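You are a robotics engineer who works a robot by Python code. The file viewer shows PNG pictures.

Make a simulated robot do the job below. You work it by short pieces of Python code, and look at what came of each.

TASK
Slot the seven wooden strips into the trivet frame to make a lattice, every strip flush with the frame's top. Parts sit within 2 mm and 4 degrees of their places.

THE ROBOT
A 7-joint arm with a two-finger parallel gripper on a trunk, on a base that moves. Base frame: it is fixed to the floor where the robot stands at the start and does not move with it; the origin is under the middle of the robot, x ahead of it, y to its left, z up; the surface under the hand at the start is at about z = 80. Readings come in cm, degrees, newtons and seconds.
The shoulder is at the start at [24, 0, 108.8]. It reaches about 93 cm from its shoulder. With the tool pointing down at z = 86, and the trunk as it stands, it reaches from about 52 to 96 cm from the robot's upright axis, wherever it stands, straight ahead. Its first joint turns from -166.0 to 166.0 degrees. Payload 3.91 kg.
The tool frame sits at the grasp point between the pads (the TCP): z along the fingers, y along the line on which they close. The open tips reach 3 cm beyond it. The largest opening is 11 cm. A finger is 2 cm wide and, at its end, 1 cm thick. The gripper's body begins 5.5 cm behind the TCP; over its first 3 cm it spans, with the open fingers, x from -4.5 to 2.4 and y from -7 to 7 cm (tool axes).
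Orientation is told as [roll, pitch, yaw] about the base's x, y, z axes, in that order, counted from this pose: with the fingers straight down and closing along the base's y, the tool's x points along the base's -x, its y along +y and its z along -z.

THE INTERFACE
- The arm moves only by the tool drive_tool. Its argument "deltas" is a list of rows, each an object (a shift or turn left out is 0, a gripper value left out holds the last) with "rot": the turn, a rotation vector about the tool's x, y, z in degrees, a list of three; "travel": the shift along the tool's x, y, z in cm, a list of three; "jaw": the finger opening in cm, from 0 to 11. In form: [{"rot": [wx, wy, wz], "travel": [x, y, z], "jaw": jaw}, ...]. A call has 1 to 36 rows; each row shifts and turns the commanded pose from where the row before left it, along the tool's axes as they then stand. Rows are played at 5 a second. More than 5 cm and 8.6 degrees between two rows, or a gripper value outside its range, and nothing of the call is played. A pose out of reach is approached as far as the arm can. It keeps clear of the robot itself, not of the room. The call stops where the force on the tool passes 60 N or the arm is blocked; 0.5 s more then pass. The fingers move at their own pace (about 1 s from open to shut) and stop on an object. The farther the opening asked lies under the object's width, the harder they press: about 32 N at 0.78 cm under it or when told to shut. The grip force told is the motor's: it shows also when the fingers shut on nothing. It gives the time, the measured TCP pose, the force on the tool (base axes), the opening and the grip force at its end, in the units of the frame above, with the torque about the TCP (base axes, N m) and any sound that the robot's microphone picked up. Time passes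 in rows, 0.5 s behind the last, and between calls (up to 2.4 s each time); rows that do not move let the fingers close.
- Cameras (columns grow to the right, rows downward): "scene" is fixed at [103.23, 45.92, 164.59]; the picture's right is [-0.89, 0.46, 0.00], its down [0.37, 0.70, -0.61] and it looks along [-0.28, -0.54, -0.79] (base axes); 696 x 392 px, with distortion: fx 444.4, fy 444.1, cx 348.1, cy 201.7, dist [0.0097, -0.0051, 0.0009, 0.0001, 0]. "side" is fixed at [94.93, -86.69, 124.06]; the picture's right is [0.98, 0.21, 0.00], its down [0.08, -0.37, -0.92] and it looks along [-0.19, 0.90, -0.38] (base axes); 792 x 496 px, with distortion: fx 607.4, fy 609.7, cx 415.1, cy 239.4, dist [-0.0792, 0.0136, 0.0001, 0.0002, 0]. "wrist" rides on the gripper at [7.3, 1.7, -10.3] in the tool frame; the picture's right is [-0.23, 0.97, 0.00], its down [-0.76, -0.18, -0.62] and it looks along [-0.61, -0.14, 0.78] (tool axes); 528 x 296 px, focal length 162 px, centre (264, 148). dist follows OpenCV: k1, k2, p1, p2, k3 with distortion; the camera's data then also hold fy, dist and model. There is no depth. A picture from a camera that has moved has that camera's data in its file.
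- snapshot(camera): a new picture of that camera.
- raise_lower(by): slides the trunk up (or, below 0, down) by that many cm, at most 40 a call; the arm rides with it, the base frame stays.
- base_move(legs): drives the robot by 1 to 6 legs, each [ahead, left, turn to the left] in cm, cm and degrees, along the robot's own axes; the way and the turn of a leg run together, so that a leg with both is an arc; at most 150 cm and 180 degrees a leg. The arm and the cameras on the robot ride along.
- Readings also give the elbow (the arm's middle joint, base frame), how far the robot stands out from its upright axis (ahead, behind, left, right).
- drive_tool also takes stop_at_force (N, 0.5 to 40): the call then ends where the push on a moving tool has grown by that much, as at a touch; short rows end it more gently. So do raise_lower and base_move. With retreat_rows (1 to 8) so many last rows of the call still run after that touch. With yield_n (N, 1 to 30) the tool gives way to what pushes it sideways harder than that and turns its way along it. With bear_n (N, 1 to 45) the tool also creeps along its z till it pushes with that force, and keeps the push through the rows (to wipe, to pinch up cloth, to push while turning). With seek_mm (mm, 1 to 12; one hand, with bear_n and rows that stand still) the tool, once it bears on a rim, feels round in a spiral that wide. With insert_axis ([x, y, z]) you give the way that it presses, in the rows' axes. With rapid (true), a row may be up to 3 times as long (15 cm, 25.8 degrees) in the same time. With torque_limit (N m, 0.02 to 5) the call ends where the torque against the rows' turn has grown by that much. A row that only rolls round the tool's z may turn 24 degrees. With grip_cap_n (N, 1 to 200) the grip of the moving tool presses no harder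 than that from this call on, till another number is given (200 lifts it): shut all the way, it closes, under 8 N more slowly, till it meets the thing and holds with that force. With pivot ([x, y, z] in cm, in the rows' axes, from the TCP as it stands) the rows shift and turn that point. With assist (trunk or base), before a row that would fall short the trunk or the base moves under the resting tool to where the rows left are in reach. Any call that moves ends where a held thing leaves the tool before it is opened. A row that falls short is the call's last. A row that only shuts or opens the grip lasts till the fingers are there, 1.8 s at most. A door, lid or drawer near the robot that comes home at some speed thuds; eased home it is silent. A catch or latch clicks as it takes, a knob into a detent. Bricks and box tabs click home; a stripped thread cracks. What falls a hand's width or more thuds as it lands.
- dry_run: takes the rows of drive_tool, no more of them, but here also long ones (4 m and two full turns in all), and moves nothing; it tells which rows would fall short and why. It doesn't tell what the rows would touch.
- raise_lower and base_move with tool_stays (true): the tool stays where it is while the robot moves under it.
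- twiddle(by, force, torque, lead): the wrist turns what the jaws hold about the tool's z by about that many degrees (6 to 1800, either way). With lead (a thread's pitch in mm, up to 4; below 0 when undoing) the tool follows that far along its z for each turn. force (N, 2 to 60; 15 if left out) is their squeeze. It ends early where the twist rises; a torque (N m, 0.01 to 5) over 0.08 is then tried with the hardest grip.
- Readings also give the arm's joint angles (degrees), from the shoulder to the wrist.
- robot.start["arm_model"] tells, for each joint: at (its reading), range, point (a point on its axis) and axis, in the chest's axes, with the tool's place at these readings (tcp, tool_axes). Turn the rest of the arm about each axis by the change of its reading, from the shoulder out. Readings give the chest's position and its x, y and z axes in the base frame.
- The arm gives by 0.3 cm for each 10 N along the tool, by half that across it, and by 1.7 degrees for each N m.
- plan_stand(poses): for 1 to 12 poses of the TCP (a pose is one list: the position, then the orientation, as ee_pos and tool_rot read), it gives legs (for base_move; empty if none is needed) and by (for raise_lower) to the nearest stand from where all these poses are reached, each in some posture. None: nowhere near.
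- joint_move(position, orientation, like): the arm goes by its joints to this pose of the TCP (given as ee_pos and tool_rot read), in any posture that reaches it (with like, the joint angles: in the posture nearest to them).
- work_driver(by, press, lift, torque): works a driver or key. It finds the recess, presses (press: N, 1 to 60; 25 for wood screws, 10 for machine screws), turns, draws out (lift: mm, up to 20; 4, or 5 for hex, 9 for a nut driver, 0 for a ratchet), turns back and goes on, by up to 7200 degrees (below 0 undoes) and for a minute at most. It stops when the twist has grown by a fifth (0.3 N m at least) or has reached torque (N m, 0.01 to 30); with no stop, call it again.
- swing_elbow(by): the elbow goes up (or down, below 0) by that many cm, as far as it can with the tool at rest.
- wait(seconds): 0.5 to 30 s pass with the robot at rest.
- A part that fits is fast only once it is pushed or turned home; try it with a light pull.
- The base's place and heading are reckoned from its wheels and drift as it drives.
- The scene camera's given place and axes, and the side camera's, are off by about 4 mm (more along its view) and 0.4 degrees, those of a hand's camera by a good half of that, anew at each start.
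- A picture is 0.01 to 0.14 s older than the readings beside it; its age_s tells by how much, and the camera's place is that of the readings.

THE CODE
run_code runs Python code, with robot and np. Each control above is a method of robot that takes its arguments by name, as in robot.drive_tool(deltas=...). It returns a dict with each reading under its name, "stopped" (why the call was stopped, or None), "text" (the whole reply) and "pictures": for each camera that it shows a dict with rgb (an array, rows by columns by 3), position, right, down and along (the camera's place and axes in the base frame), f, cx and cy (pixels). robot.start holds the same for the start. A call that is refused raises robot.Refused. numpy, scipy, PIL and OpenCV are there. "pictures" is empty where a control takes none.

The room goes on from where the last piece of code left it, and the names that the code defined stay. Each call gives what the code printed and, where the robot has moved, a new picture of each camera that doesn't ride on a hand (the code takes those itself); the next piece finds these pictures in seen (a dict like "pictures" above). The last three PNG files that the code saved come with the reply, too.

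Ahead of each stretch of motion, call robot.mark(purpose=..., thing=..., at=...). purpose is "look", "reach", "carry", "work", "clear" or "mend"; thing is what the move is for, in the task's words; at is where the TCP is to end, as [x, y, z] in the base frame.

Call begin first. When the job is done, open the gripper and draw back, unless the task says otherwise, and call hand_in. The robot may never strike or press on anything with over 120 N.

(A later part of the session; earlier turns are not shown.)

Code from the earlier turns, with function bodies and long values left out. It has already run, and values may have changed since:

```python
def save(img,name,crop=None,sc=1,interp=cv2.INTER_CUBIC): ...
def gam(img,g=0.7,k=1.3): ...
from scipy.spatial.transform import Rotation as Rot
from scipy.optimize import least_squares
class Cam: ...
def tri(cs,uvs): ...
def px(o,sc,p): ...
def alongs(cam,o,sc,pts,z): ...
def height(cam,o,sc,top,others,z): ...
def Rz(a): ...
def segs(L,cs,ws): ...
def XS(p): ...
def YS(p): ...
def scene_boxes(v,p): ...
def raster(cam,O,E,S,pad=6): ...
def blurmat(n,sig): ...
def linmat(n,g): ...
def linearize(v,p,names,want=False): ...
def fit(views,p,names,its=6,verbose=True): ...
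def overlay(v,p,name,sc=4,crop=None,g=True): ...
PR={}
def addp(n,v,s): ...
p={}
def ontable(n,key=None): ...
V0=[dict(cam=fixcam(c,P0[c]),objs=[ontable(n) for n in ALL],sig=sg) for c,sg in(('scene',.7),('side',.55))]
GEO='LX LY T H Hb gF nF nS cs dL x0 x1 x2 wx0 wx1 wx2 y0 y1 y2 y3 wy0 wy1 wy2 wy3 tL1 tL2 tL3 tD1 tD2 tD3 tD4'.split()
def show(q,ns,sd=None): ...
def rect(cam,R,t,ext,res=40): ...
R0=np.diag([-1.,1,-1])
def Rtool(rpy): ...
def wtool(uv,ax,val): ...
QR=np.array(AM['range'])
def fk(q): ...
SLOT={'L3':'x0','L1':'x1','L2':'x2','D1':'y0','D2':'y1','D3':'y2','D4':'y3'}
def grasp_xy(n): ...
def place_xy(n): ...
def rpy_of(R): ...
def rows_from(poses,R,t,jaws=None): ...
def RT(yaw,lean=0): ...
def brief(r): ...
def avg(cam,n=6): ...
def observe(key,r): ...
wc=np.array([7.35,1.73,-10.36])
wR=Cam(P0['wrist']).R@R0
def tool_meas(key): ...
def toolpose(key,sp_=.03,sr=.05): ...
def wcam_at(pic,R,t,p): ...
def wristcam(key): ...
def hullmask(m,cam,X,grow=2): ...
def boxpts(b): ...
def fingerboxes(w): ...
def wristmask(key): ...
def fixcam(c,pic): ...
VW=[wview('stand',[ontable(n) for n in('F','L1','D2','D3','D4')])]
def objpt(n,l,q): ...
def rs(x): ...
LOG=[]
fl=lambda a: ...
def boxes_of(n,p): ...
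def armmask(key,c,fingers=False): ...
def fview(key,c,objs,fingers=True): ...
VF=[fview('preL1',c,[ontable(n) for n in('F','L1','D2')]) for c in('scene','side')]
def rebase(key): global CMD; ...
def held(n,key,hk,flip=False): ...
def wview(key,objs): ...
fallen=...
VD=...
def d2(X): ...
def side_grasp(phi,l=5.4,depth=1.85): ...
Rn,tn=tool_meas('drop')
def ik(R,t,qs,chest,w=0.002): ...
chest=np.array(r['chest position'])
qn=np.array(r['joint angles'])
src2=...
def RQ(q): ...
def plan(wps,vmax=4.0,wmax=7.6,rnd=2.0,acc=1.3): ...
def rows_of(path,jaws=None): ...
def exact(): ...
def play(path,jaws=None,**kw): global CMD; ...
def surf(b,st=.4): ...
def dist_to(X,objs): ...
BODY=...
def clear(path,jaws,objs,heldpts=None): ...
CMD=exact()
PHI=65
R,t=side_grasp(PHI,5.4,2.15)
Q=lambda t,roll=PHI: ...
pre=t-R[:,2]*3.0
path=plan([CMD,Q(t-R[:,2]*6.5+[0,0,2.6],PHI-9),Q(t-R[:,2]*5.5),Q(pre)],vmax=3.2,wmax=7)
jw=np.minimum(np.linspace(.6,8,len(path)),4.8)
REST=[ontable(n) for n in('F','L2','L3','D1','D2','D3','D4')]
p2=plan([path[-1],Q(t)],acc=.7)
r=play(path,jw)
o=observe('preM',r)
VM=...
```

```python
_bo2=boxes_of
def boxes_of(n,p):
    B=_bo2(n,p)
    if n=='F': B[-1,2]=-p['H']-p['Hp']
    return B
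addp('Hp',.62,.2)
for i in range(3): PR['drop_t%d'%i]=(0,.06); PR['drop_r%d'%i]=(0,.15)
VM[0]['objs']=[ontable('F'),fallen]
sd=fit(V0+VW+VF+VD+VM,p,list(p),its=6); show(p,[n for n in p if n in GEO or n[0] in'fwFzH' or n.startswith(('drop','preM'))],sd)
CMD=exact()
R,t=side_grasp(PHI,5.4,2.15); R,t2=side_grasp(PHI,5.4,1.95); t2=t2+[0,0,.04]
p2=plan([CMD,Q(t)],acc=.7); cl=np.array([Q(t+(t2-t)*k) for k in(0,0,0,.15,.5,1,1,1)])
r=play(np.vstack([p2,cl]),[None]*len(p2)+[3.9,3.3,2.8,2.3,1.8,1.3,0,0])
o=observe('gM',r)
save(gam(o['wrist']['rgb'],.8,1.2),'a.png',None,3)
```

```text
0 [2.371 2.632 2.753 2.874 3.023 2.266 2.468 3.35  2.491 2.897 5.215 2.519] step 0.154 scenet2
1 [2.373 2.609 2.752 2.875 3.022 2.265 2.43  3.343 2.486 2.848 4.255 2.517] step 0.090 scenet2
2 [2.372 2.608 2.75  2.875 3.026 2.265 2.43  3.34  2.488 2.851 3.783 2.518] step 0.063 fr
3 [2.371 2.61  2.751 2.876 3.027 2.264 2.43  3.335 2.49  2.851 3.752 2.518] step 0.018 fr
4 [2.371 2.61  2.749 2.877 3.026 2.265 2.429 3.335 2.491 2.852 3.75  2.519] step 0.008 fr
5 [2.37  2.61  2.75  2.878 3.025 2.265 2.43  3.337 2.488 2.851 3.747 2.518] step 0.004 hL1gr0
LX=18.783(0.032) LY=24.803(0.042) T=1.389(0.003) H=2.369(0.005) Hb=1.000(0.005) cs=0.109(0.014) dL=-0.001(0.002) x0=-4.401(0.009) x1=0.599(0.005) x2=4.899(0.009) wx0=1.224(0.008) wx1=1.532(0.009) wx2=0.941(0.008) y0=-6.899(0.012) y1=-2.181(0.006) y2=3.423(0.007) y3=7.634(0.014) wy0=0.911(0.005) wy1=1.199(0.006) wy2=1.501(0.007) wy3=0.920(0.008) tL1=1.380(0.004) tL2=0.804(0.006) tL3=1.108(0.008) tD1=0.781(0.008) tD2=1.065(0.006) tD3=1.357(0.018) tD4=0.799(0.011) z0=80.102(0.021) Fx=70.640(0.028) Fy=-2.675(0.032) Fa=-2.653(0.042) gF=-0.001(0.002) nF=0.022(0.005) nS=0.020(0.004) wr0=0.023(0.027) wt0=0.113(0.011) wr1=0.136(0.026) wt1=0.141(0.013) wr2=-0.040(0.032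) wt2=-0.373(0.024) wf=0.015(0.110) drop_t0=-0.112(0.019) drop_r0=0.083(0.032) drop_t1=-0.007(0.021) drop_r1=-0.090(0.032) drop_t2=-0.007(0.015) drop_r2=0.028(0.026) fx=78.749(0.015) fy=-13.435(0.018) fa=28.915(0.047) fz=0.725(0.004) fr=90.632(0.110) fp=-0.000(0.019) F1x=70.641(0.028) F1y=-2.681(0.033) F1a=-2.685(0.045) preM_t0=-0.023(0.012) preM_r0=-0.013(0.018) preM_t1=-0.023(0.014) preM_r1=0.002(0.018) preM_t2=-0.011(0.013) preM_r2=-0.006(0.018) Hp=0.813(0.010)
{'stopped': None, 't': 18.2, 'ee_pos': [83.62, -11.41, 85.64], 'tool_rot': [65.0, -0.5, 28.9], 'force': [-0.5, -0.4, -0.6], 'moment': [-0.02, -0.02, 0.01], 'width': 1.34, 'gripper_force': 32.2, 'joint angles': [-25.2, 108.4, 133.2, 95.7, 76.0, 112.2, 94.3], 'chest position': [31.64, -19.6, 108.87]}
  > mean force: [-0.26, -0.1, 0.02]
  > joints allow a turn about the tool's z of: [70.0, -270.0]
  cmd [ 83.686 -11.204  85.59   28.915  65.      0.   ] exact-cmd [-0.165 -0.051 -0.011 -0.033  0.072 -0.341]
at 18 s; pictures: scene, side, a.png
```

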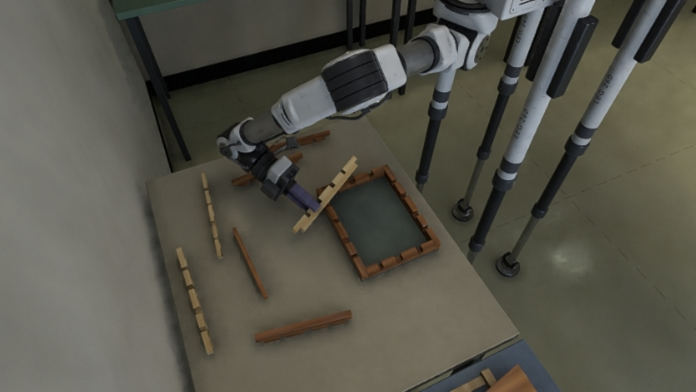

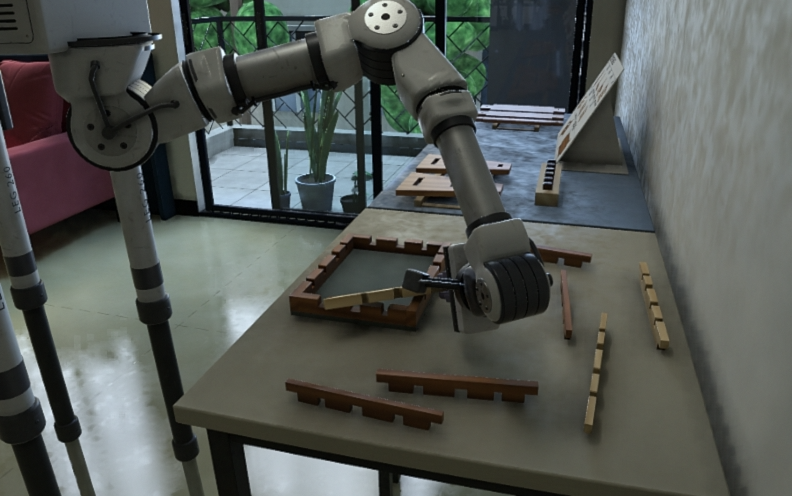

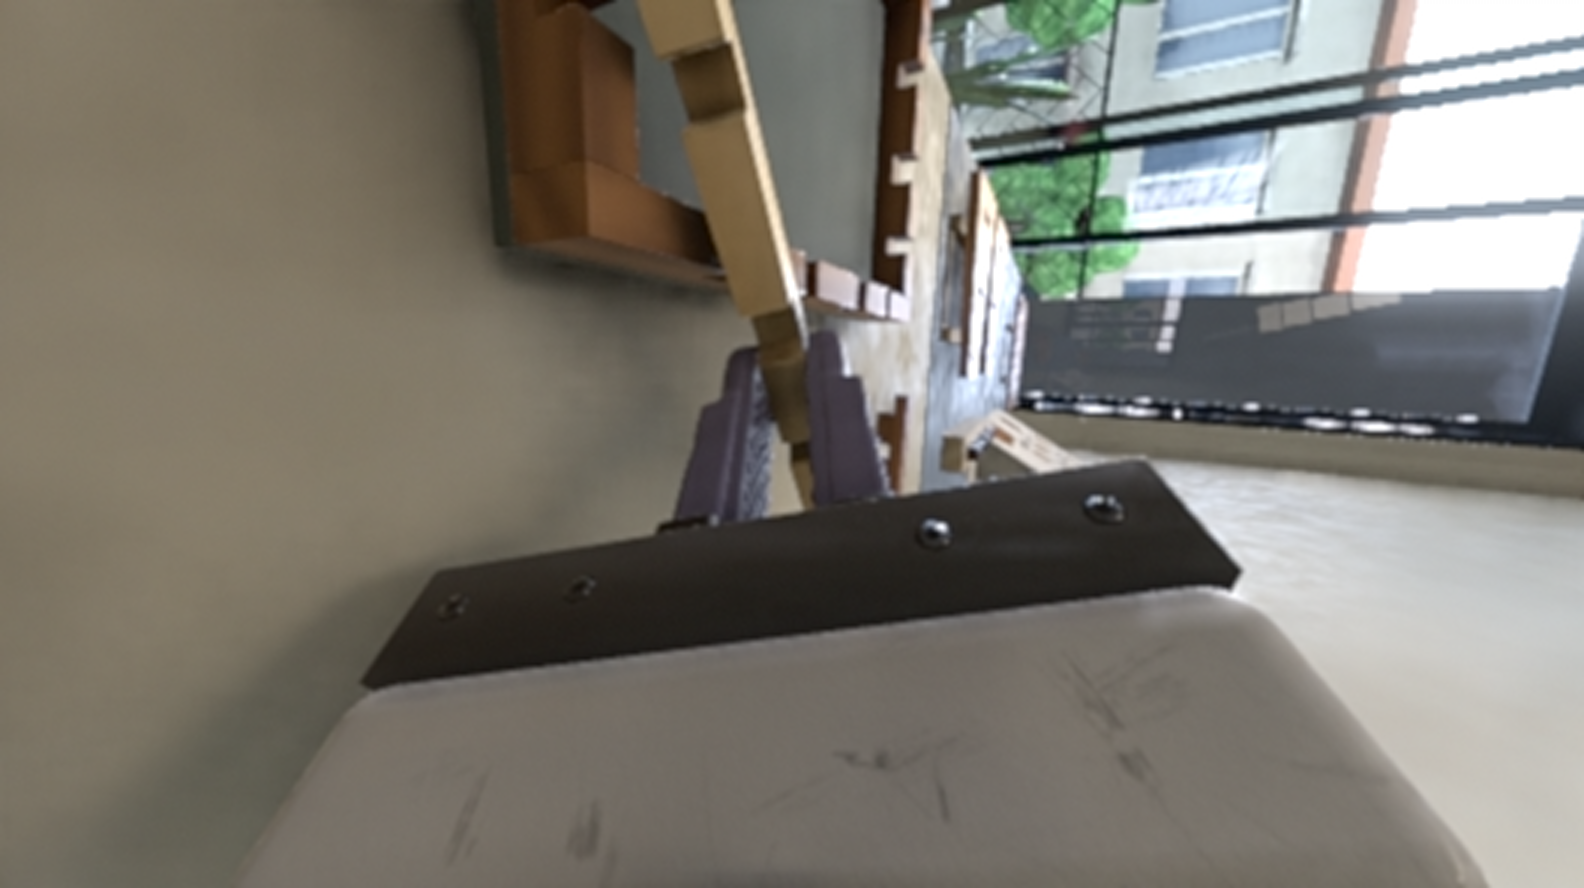

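```python
toolpose('gM',.015,.02)
hM=held('L1','gM','hM'); addp('hMx',-5.3,.6); addp('hMz',-1.4,.6); addp('hMr1',-3,6); addp('hMr0',0,1.5); addp('hMr2',0,.4); addp('hMy',0,.05)
VG=[wview('gM',[ontable('F'),hM])]+[fview('gM',c,[ontable('F'),hM]) for c in('scene','side')]
HN=lambda hk:[hk+k for k in('x','y','z','r0','r1','r2')]
best=[]
for z in(-1.2,-1.5,-1.8,-2.1):
    for a in(-6,-4,-2,0,2):
        q=dict(p,hMz=z+5.3*np.radians(a),hMr1=a); best.append((sum(linearize(v,q,[])['rms'] for v in VG[1:]),q['hMz'],a))
best.sort(); print(best[:3]); p['hMz'],p['hMr1']=best[0][1:]
fit(VG[1:],p,HN('hM'),its=8,verbose=False); show(p,HN('hM'))
sd=fit(VG,p,HN('hM'),its=8); show(p,HN('hM'),sd)
print('overlap at the pads',3+p['hMz']+p['hMx']*np.radians(p['hMr1']))
overlay(VG[0],p,'a.png',4);overlay(VG[1],p,'b.png',7);overlay(VG[2],p,'c.png',6)
```

```text
[(np.float64(5.776845968180357), np.float64(-1.014995099288601), 2), (np.float64(6.5189135635246025), np.float64(-1.2), 0), (np.float64(6.702747126896037), np.float64(-1.314995099288601), 2)]
hMx=-5.155 hMy=0.106 hMz=-1.042 hMr0=-0.013 hMr1=1.932 hMr2=-0.002
0 [5.499 2.712 2.458] step 0.120 hMr2
1 [5.247 2.721 2.468] step 0.069 hMr2
2 [5.069 2.724 2.494] step 0.033 hMr2
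3 [4.972 2.727 2.511] step 0.023 hMr2
4 [4.896 2.73  2.524] step 0.049 hMr0
5 [4.853 2.73  2.538] step 0.066 hMr0
6 [4.809 2.732 2.545] step 0.058 hMr0
7 [4.784 2.733 2.552] step 0.032 hMr0
hMx=-5.200(0.006) hMy=0.037(0.002) hMz=-1.043(0.006) hMr0=0.168(0.078) hMr1=1.953(0.046) hMr2=-0.383(0.018)
overlap at the pads 1.7801976534486141
at 18 s; pictures: a.png, b.png, c.png
```

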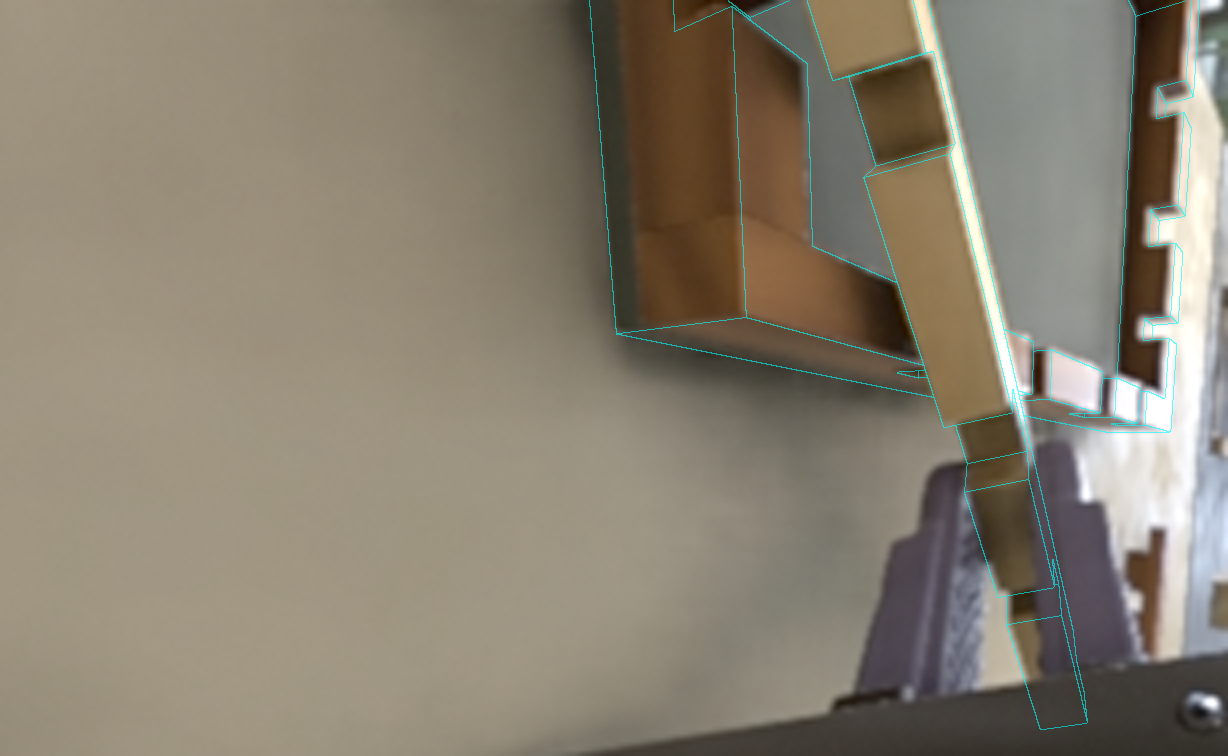

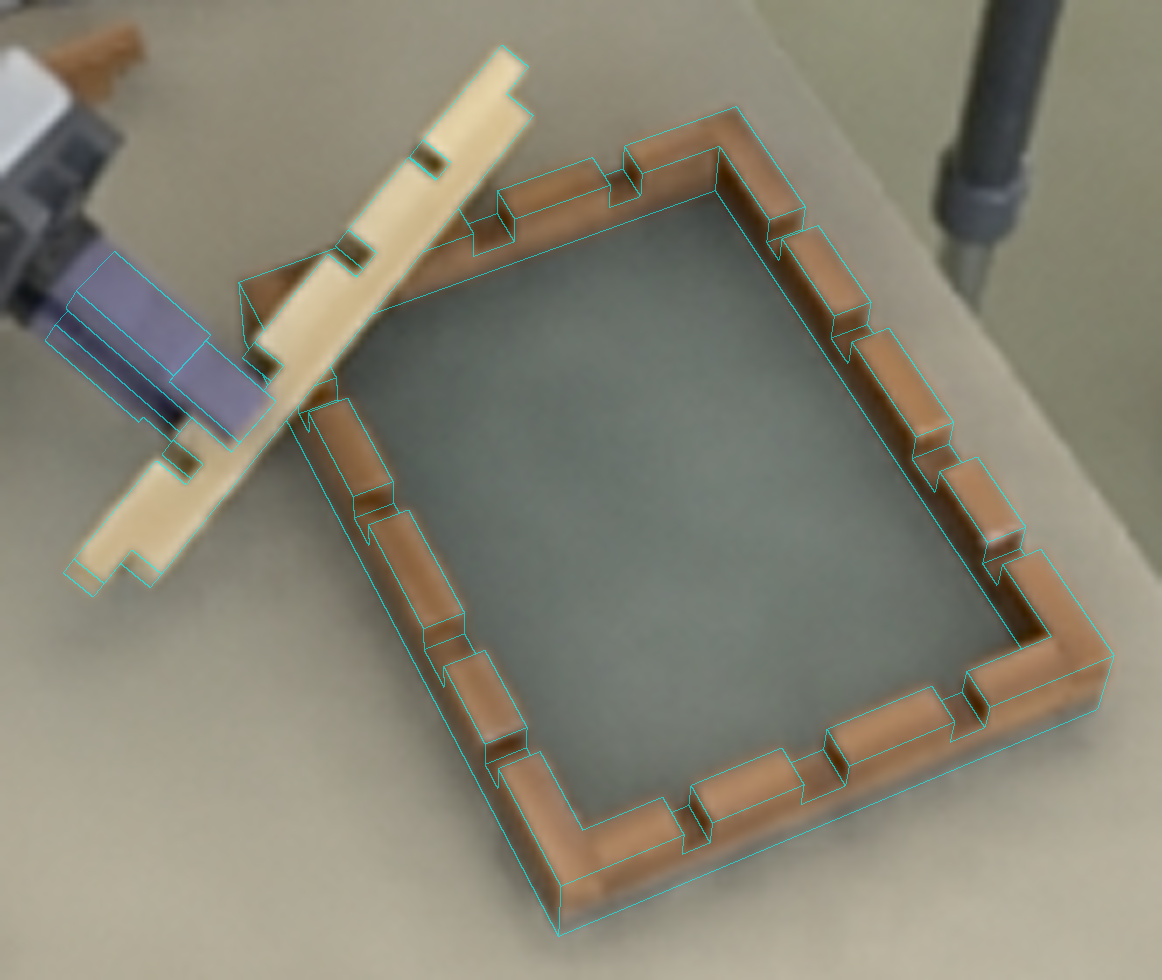

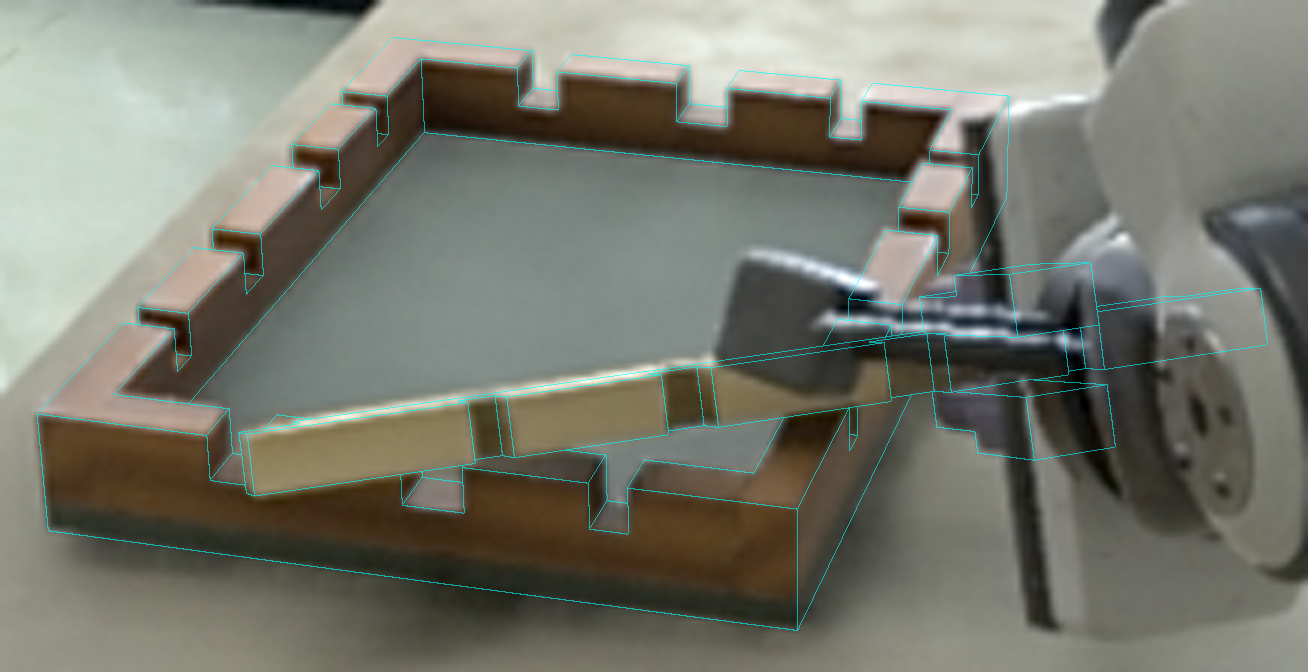

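```python
FK='F'
def seat(n,q=None,key=None):
    q=q or p; R,t=ontable('F',key or FK)[1](q)
    if n[0]=='L': return R@Rz(90),t+R@[q[SLOT[n]],0,0]
    return R,t+R@[0,q[SLOT[n]],0]
def tool_for(Rs,ts,hk,yaw0,flip=False):
    A=Rs@Rot.from_rotvec([p[hk+'r%d'%i] for i in range(3)],degrees=True).as_matrix().T
    R=A@(R0@Rz(180 if flip else 0)).T; t=ts-A@[p[hk+'x'],p[hk+'y'],p[hk+'z']]; e=rpy_of(R)
    return np.array([*t,yaw0+(e[2]-yaw0+180)%360-180,e[0],e[1]])
def heldpts(n,hk,flip=False):
    X=np.vstack([surf(b,.7) for b in boxes_of(n,p)])
    X=X@Rot.from_rotvec([p[hk+'r%d'%i] for i in range(3)],degrees=True).as_matrix().T+[p[hk+'x'],p[hk+'y'],p[hk+'z']]
    return X@(R0@Rz(180 if flip else 0)).T
UP=lambda z:np.array([0,0,z,0,0,0.])
p['hMy']=0;p['hMr2']=0;p['hMr0']=0
tg=tool_for(*seat('L1'),'hM',87)
path=plan([CMD,CMD+UP(4),tg+UP(p['H']+3.4),tg+UP(p['H']+.6)],vmax=3.2,wmax=6.2,acc=1.0,rnd=1.5)
clear(path,[1.4]*40,REST,heldpts('L1','hM'))
d=robot.dry_run(deltas=rows_of(path))['text']; print(d)
if d.startswith('every'):
    robot.mark(purpose='carry',thing='thick light strip',at=fl(tg[:3]))
    r=play(path); o=observe('hL1',r)
    save(gam(o['wrist']['rgb'],.8,1.2),'a.png',None,3)
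```

```text
[ 83.686 -11.204  86.082  28.915  65.      0.   ] 1.4 fing 2.03 F | body 3.41 table | held 0.52 F
[ 83.686 -11.204  87.559  28.915  65.      0.   ] 1.4 fing 2.51 F | body 4.89 table | held 2.00 F
[ 83.254 -10.721  89.473  30.981  62.701  -0.069] 1.4 fing 3.55 F | body 7.09 table | held 3.78 F
[82.402 -9.768 89.681 35.06  58.164 -0.205] 1.4 fing 3.30 F | body 7.20 F | held 3.75 F
[81.55  -8.814 89.742 39.139 53.626 -0.342] 1.4 fing 3.12 F | body 7.27 F | held 3.59 F
[80.697 -7.861 89.803 43.219 49.088 -0.478] 1.4 fing 3.07 F | body 7.52 F | held 3.45 F
[79.845 -6.908 89.863 47.298 44.55  -0.614] 1.4 fing 3.05 F | body 7.82 F | held 3.32 F
[78.993 -5.954 89.924 51.377 40.013 -0.751] 1.4 fing 3.06 F | body 8.15 F | held 3.21 F
[78.14  -5.001 89.984 55.456 35.475 -0.887] 1.4 fing 3.10 F | body 8.52 F | held 3.14 F
[77.288 -4.047 90.045 59.536 30.937 -1.023] 1.4 fing 3.27 F | body 8.92 F | held 3.08 F
[76.436 -3.094 90.106 63.615 26.399 -1.16 ] 1.4 fing 3.59 F | body 9.35 F | held 3.17 F
[75.584 -2.141 90.166 67.694 21.861 -1.296] 1.4 fing 4.02 F | body 9.83 F | held 3.23 F
[74.731 -1.187 90.227 71.774 17.324 -1.432] 1.4 fing 4.54 F | body 10.35 F | held 3.23 F
[73.879 -0.234 90.288 75.853 12.786 -1.569] 1.4 fing 5.17 F | body 10.92 F | held 3.27 F
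[73.027  0.719 90.348 79.932  8.248 -1.705] 1.4 fing 5.74 F | body 11.47 F | held 3.34 F
[72.174  1.673 90.4   84.011  3.71  -1.841] 1.4 fing 6.16 F | body 12.04 F | held 3.36 F
[71.52   2.404 89.622 87.141  0.229 -1.946] 1.4 fing 5.48 F | body 11.71 F | held 2.56 F
[71.477  2.452 88.151 87.347  0.    -1.953] 1.4 fing 4.02 F | body 10.29 F | held 1.10 F
[71.477  2.452 87.659 87.347  0.    -1.953] 1.4 fing 3.52 F | body 9.81 F | held 0.61 F
every row is in reach
{'stopped': None, 't': 22.4, 'ee_pos': [71.23, 2.3, 87.78], 'tool_rot': [0.2, -2.0, 87.2], 'force': [0.0, 0.4, -0.8], 'moment': [0.01, 0.0, 0.0], 'width': 1.34, 'gripper_force': 32.3, 'joint angles': [-99.3, 106.1, 98.9, 130.5, 84.9, 74.1, 63.3], 'chest position': [31.63, -19.6, 108.91]}
  > joints allow a turn about the tool's z of: [110.0, -150.0]
  cmd [71.477  2.452 87.659 87.347  0.    -1.953] exact-cmd [-0.142 -0.087 -0.105 -0.118  0.143 -0.157]
at 22 s; pictures: scene, side, a.png
```

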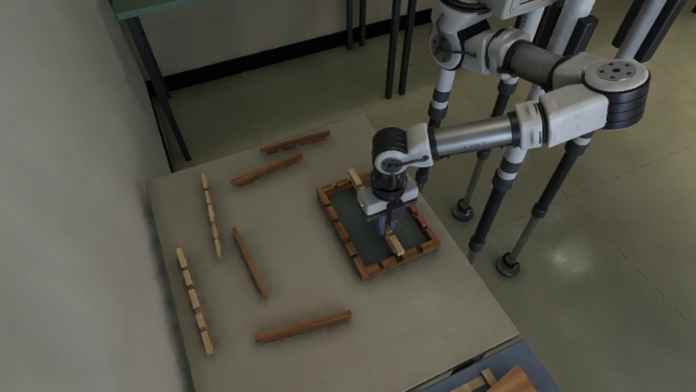

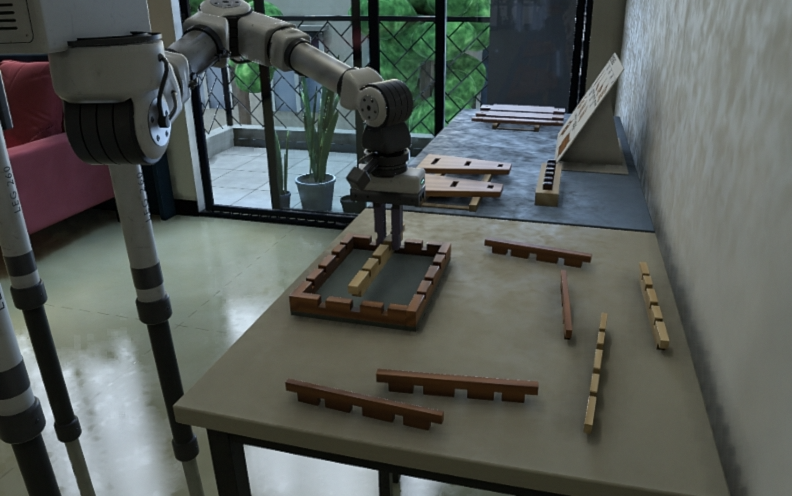

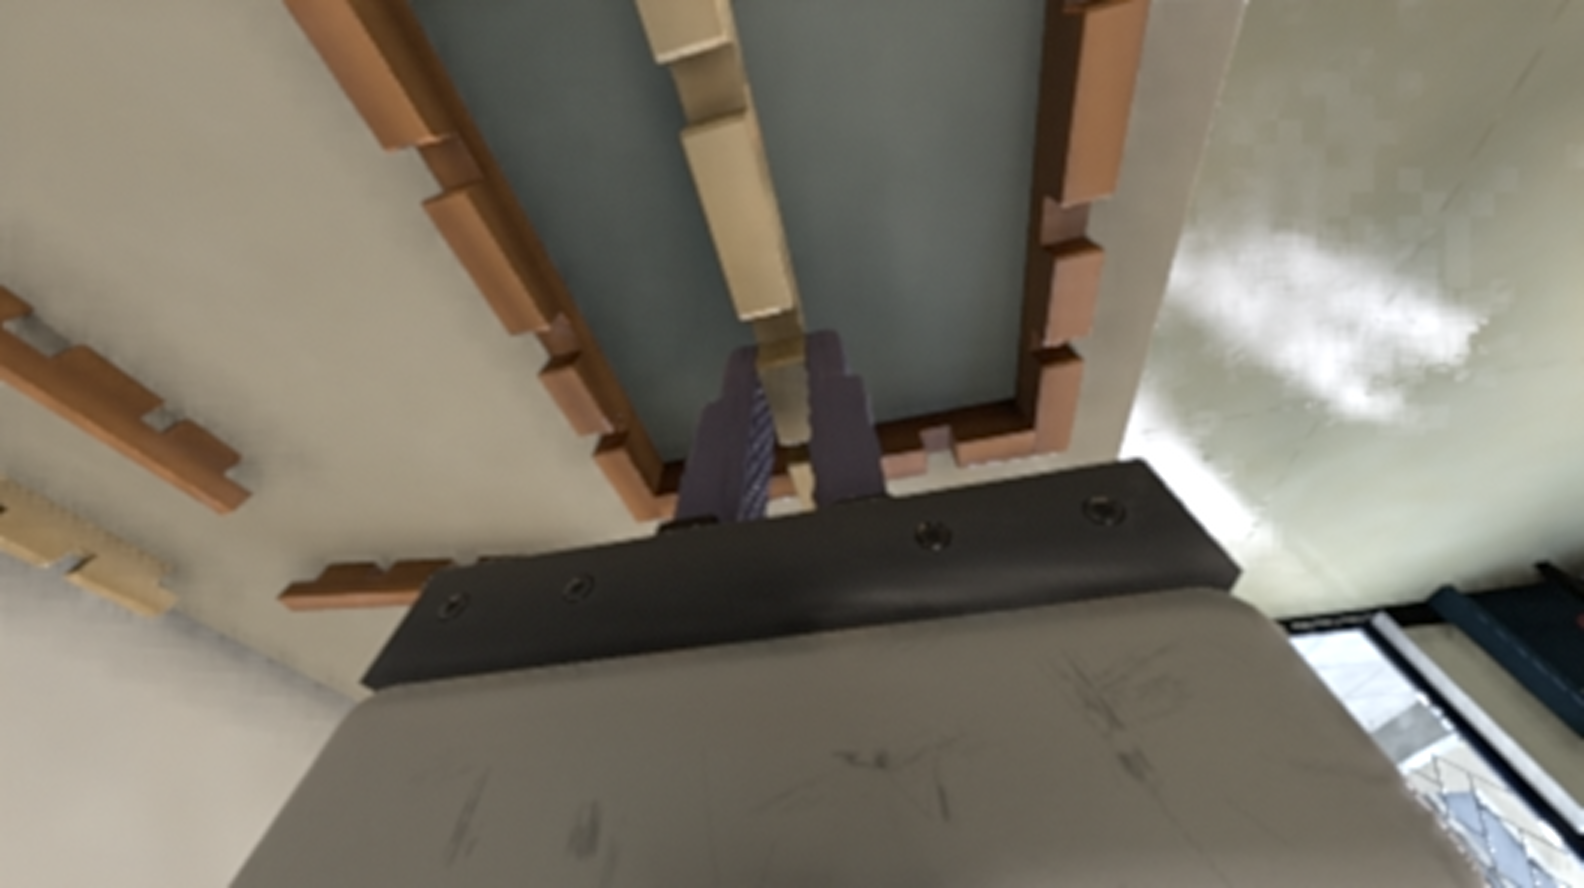

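```python
def TM(q): M=np.eye(4); M[:3,:3]=RQ(q); M[:3,3]=q[:3]; return M
def QM(M,yaw0=0): e=rpy_of(M[:3,:3]); return np.array([*M[:3,3],yaw0+(e[2]-yaw0+180)%360-180,e[0],e[1]])
c1,e1,_=LOG[-3]; K=TM(c1)@np.linalg.inv(TM(e1))
for c,e,_ in LOG[-2:]: print('exact - unrebased cmd',e-QM(K@TM(c)))
def relerr(n,fn,q,key=None):
    Rs,ts=seat(n,q,key); R,t=fn(q); return np.r_[Rs.T@(t-ts),Rot.from_matrix(Rs.T@R).as_rotvec(degrees=True)]
def newhold(n,key,hk,src=None,flip=False):
    h=held(n,key,hk,flip)
    if src:
        for k in('x','z','r1'): addp(hk+k,p[src+k],1. if k=='r1' else .3)
    PR[hk+'r2']=(0,.15); PR[hk+'y']=(0,.03)
    return h
toolpose('hL1',.015,.02)
h=newhold('L1','hL1','hL1h','hM')
VH=[wview('hL1',[ontable(n) for n in('F','D4','D3','L3')]+[h])]+[fview('hL1',c,[ontable('F'),h]) for c in('scene','side')]
fit(VH,p,HN('hL1h'),its=5,verbose=False)
VALL=V0+VW+VF+VD+VM+VH
sd=fit(VALL,p,list(p),its=7); show(p,[n for n in p if n in GEO or n[0] in'wFzH' or n.startswith(('hL1'))],sd)
print('rel (along, across, up, roll, pitch, yaw)',relerr('L1',h[1],p))
def crosscheck(n,h,hk,VH):
    for sub in([0],[1,2],[0,1,2]):
        q=dict(p); fit([VH[i] for i in sub],q,HN(hk)+[FK+c for c in'xya'],its=6,verbose=False); print(sub,relerr(n,h[1],q),np.array([q[k] for k in HN(hk)]),np.array([q[FK+c] for c in'xya']))
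crosscheck('L1',h,'hL1h',VH)
overlay(VH[0],p,'a.png',4);overlay(VH[1],p,'b.png',8);overlay(VH[2],p,'c.png',8)
```

```text
exact - unrebased cmd [-0.241  0.023 -0.121 -0.003 -0.083 -0.176]
exact - unrebased cmd [-0.222 -0.012 -0.251 -0.09   0.203  0.061]
0 [2.37  2.609 2.749 2.877 3.025 2.265 2.429 3.339 2.488 2.851 3.746 2.518 3.759 2.5   2.915] step 4.953 hMr1
1 [2.37  2.612 2.752 2.879 3.025 2.263 2.435 3.34  2.492 2.855 3.744 2.517 3.116 2.431 2.923] step 1.486 hMr1
2 [2.372 2.612 2.75  2.877 3.025 2.263 2.436 3.342 2.492 2.858 3.741 2.517 3.011 2.414 2.931] step 0.446 hMr1
3 [2.374 2.613 2.75  2.877 3.026 2.263 2.436 3.342 2.491 2.858 3.738 2.518 3.003 2.41  2.929] step 0.134 hMr1
4 [2.375 2.613 2.749 2.878 3.023 2.264 2.435 3.341 2.491 2.857 3.74  2.518 3.001 2.411 2.931] step 0.040 hMr1
5 [2.375 2.614 2.749 2.877 3.027 2.263 2.436 3.341 2.491 2.858 3.738 2.518 3.    2.409 2.931] step 0.012 hMr1
6 [2.375 2.613 2.75  2.877 3.024 2.264 2.435 3.342 2.491 2.857 3.74  2.517 3.    2.412 2.932] step 0.005 wf
LX=18.832(0.015) LY=24.859(0.019) T=1.396(0.002) H=2.370(0.003) Hb=0.999(0.004) cs=0.111(0.014) dL=-0.001(0.002) x0=-4.406(0.005) x1=0.605(0.004) x2=4.915(0.005) wx0=1.225(0.007) wx1=1.539(0.008) wx2=0.946(0.007) y0=-6.915(0.006) y1=-2.183(0.004) y2=3.432(0.004) y3=7.652(0.007) wy0=0.912(0.004) wy1=1.199(0.004) wy2=1.504(0.006) wy3=0.922(0.007) tL1=1.388(0.003) tL2=0.806(0.006) tL3=1.108(0.007) tD1=0.783(0.008) tD2=1.068(0.006) tD3=1.368(0.016) tD4=0.809(0.011) z0=80.061(0.014) Fx=70.611(0.011) Fy=-2.636(0.014) Fa=-2.724(0.031) gF=-0.001(0.002) nF=0.024(0.005) nS=0.021(0.004) wr0=0.061(0.021) wt0=0.092(0.007) wr1=0.164(0.021) wt1=0.133(0.011) wr2=-0.055(0.025) wt2=-0.415(0.016) wf=0.084(0.085) hL1gx=-0.287(0.009) hL1gy=-0.001(0.009) hL1gz=-1.245(0.030) hL1gr0=-0.315(0.172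) hL1gr1=-0.132(0.268) hL1gr2=-0.043(0.058) F1x=70.616(0.012) F1y=-2.640(0.014) F1a=-2.746(0.035) Hp=0.823(0.009) hL1_t0=0.011(0.012) hL1_r0=0.001(0.018) hL1_t1=-0.020(0.013) hL1_r1=-0.010(0.016) hL1_t2=0.052(0.009) hL1_r2=0.012(0.015) hL1hx=-5.174(0.008) hL1hy=0.009(0.006) hL1hz=-1.143(0.014) hL1hr0=-0.228(0.136) hL1hr1=2.015(0.046) hL1hr2=0.008(0.040)
rel (along, across, up, roll, pitch, yaw) [-0.118  0.122  2.843 -0.095 -0.096 -0.027]
[0] [-0.101  0.107  2.836 -0.023 -0.087 -0.029] [-5.169  0.002 -1.15  -0.157  2.024 -0.064] [70.603 -2.646 -2.793]
[1, 2] [-0.153  0.141  2.829  0.075  0.066  0.047] [-5.208  0.025 -1.156 -0.056  2.177  0.095] [70.614 -2.634 -2.708]
[0, 1, 2] [-0.114  0.119  2.843 -0.095 -0.095 -0.002] [-5.174  0.009 -1.143 -0.228  2.016  0.009] [70.608 -2.64  -2.749]
at 22 s; pictures: a.png, b.png, c.png
```

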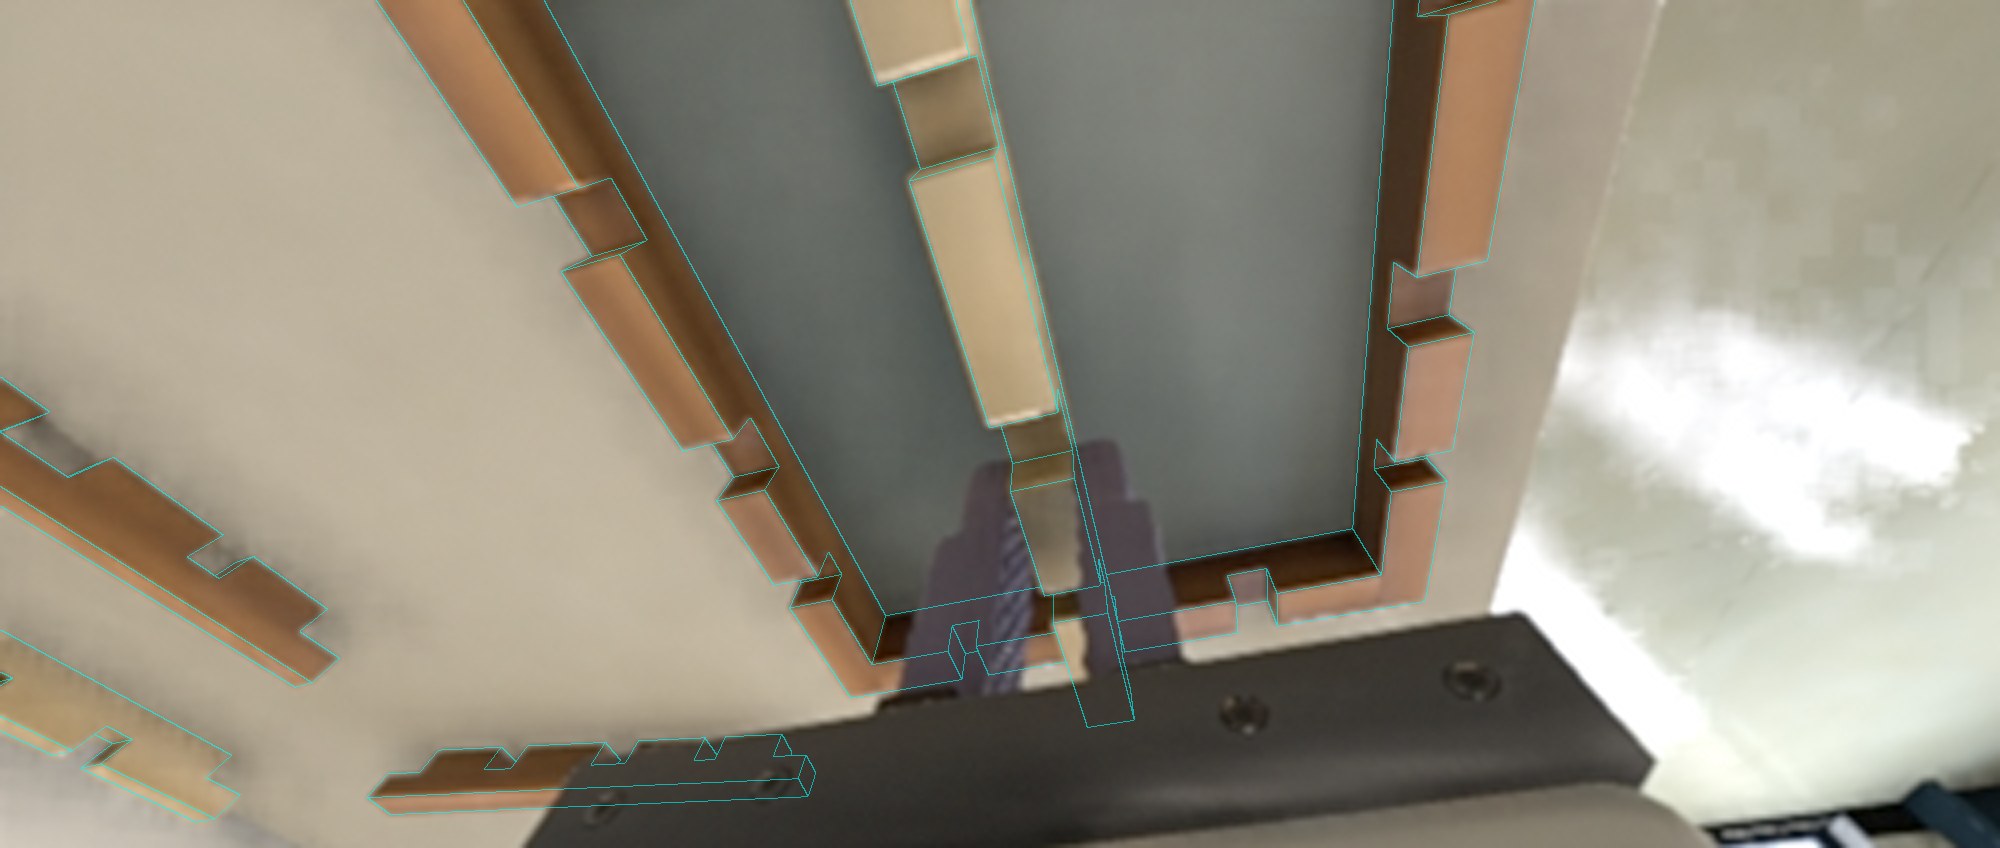

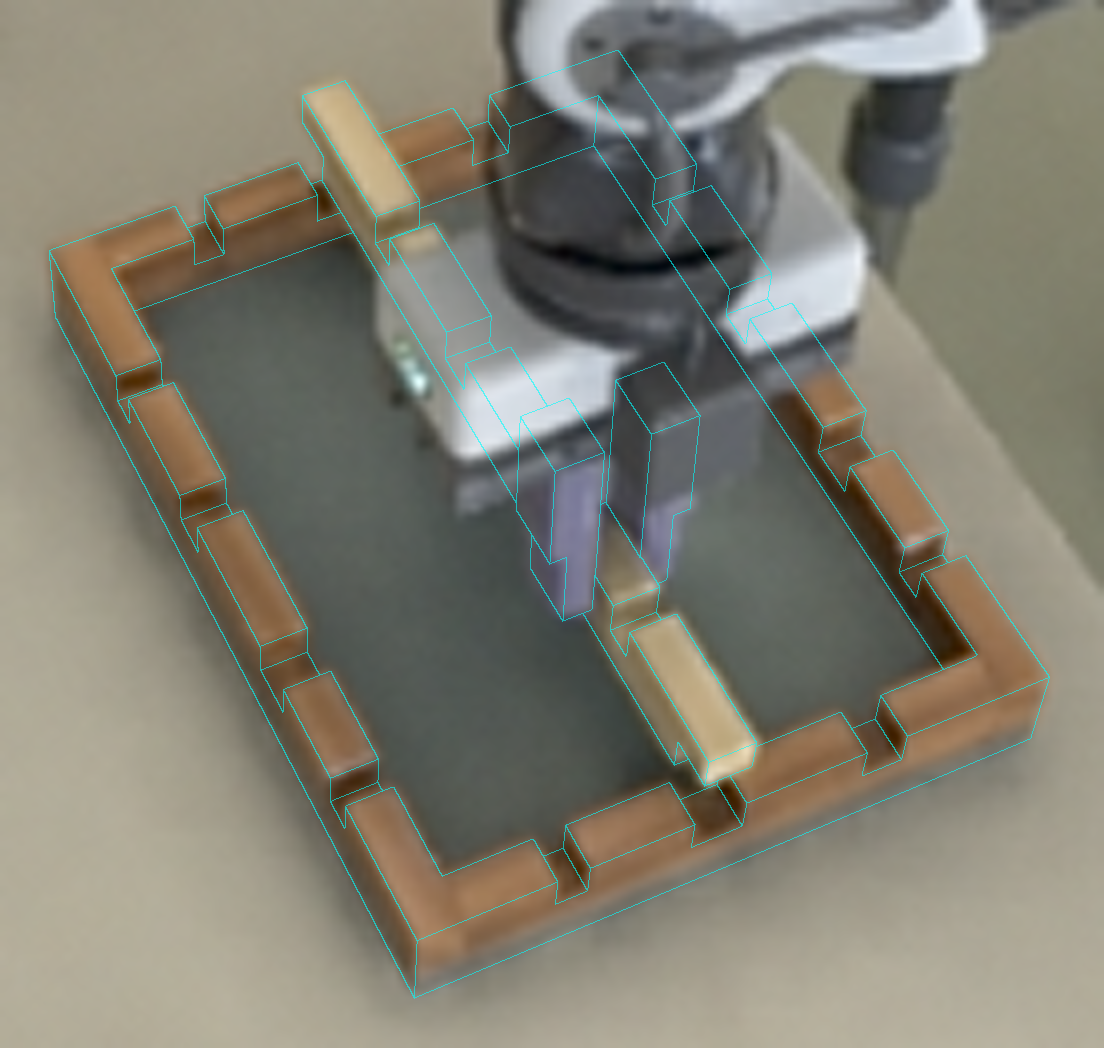

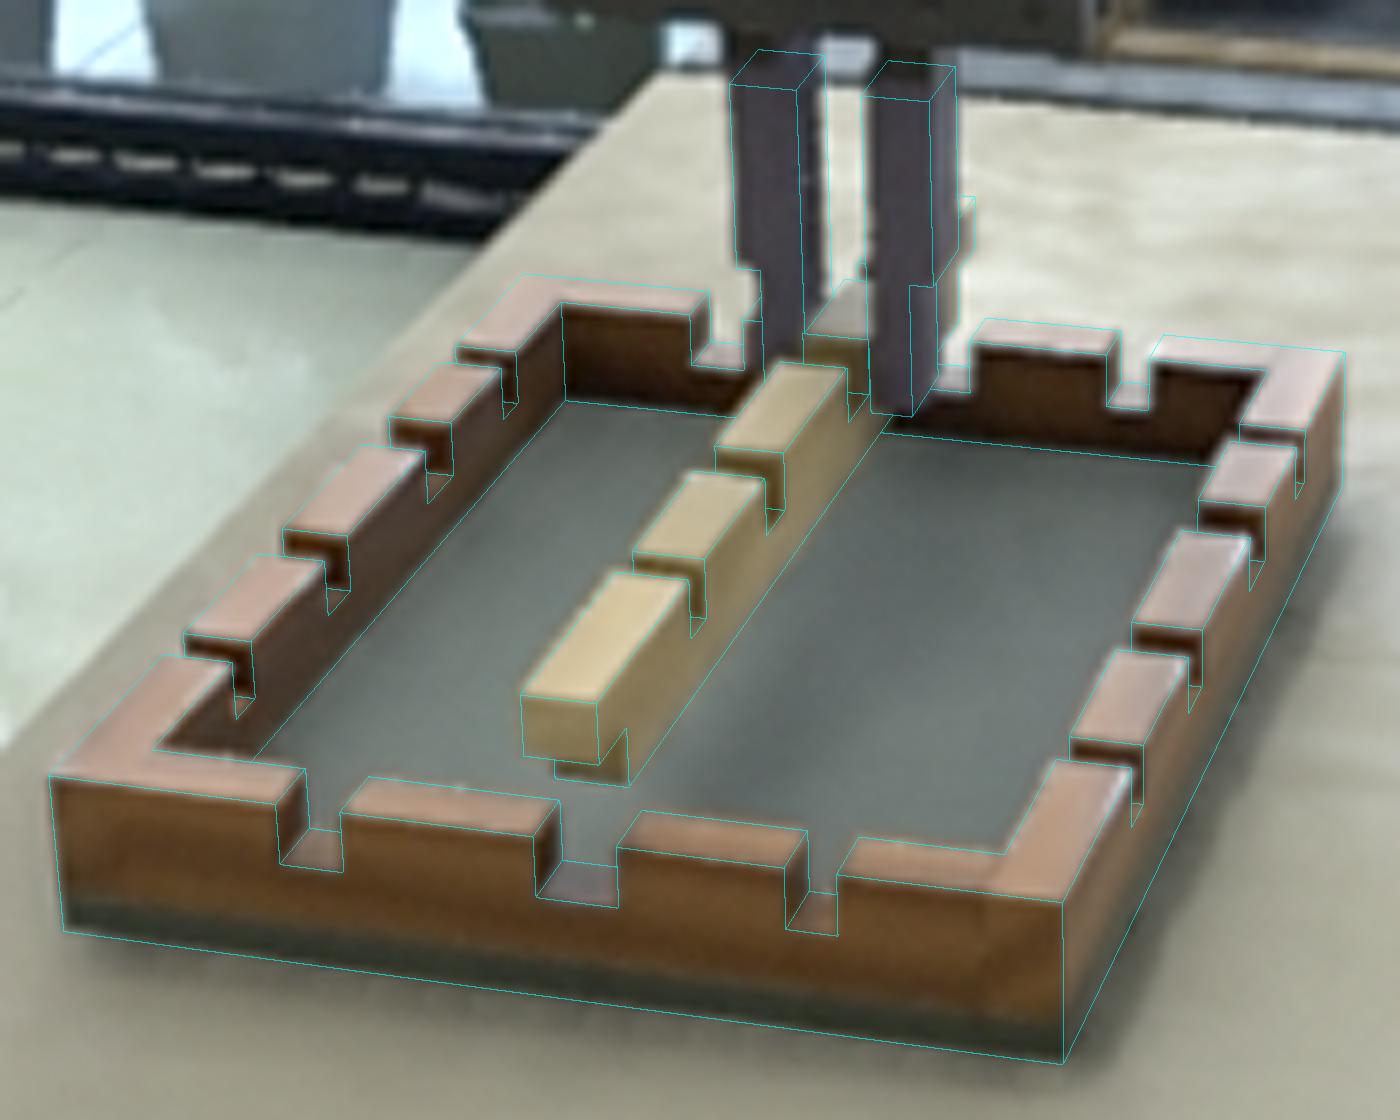

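```python
def M4(R,t): M=np.eye(4); M[:3,:3]=R; M[:3,3]=t; return M
def target(n,h,key): return QM(M4(*seat(n))@np.linalg.inv(M4(*h[1](p)))@M4(*tool_meas(key)),CMD[3])
def off(n,h,key):
    M=np.linalg.inv(M4(*seat(n)))@TM(exact())@np.linalg.inv(M4(*tool_meas(key)))@M4(*h[1](p))
    e=np.r_[M[:3,3],Rot.from_matrix(M[:3,:3]).as_rotvec(degrees=True)]; print('  off seat',e); return e
tg=target('L1',h,'hL1'); CMD=exact(); print(tg,CMD)
r=play(np.array([tg+UP(z) for z in(2.7,2.5,2.25,2.0,1.75,1.55)]),stop_at_force=4)
off('L1',h,'hL1')
```

```text
[71.463  2.479 84.701 87.252  0.238 -2.013] [71.336  2.365 87.553 87.228  0.143 -2.11 ]
{'stopped': None, 't': 24.1, 'ee_pos': [71.58, 2.29, 86.48], 'tool_rot': [0.2, -2.0, 87.2], 'force': [-0.6, -0.4, 0.4], 'moment': [0.02, -0.05, -0.02], 'width': 1.34, 'gripper_force': 32.4, 'joint angles': [-98.6, 105.2, 100.7, 130.0, 86.6, 73.3, 63.1], 'chest position': [31.64, -19.6, 108.91]}
  > joints allow a turn about the tool's z of: [110.0, -220.0]
  cmd [71.463  2.479 86.251 87.252  0.238 -2.013] exact-cmd [-0.038  0.027  0.213  0.018 -0.122 -0.095]
  off seat [ 0.027  0.035  1.754 -0.122 -0.095  0.013]
at 24 s; pictures: scene, side
```

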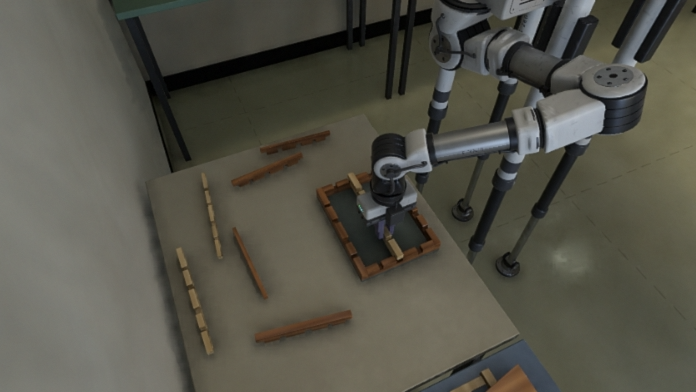

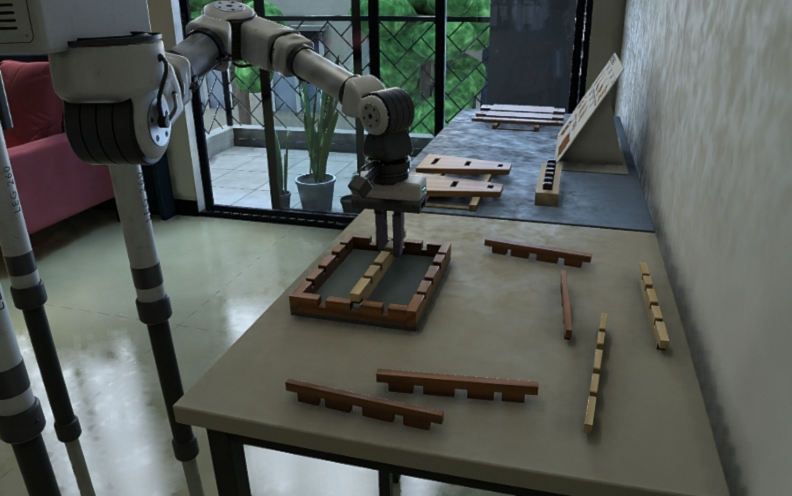

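```python
b=np.array([.025,-.015,0,0,0,0])
r=play(np.array([tg+b+UP(z) for z in np.arange(1.35,-.6,-.2)]),stop_at_force=6)
off('L1',h,'hL1')
o=observe('sL1',r); save(gam(o['side']['rgb']),'a.png',(280,200,460,340),8)
```

```text
{'stopped': "stopped in row 10: the force on the tool changed by as much as was asked; the commanded pose now lies on the row's line, as far along as the tool got", 't': 26.6, 'ee_pos': [71.46, 2.27, 84.63], 'tool_rot': [0.1, -2.0, 87.4], 'force': [-1.3, 1.0, 0.7], 'moment': [0.04, -0.03, 0.04], 'width': 1.34, 'gripper_force': 32.3, 'joint angles': [-97.9, 104.0, 103.0, 129.8, 89.0, 72.3, 62.2], 'chest position': [31.63, -19.6, 108.91]}
  > joints allow a turn about the tool's z of: [110.0, -230.0]
  > stopped in row 10: the force on the tool changed by as much as was asked; the commanded pose now lies on the row's line, as far along as the tool got
  cmd [71.488  2.464 84.251 87.252  0.238 -2.013] exact-cmd [-0.    -0.07   0.6    0.112 -0.097 -0.008]
  off seat [-0.083 -0.041  0.149 -0.097 -0.008  0.109]
at 27 s; pictures: scene, side, a.png
```

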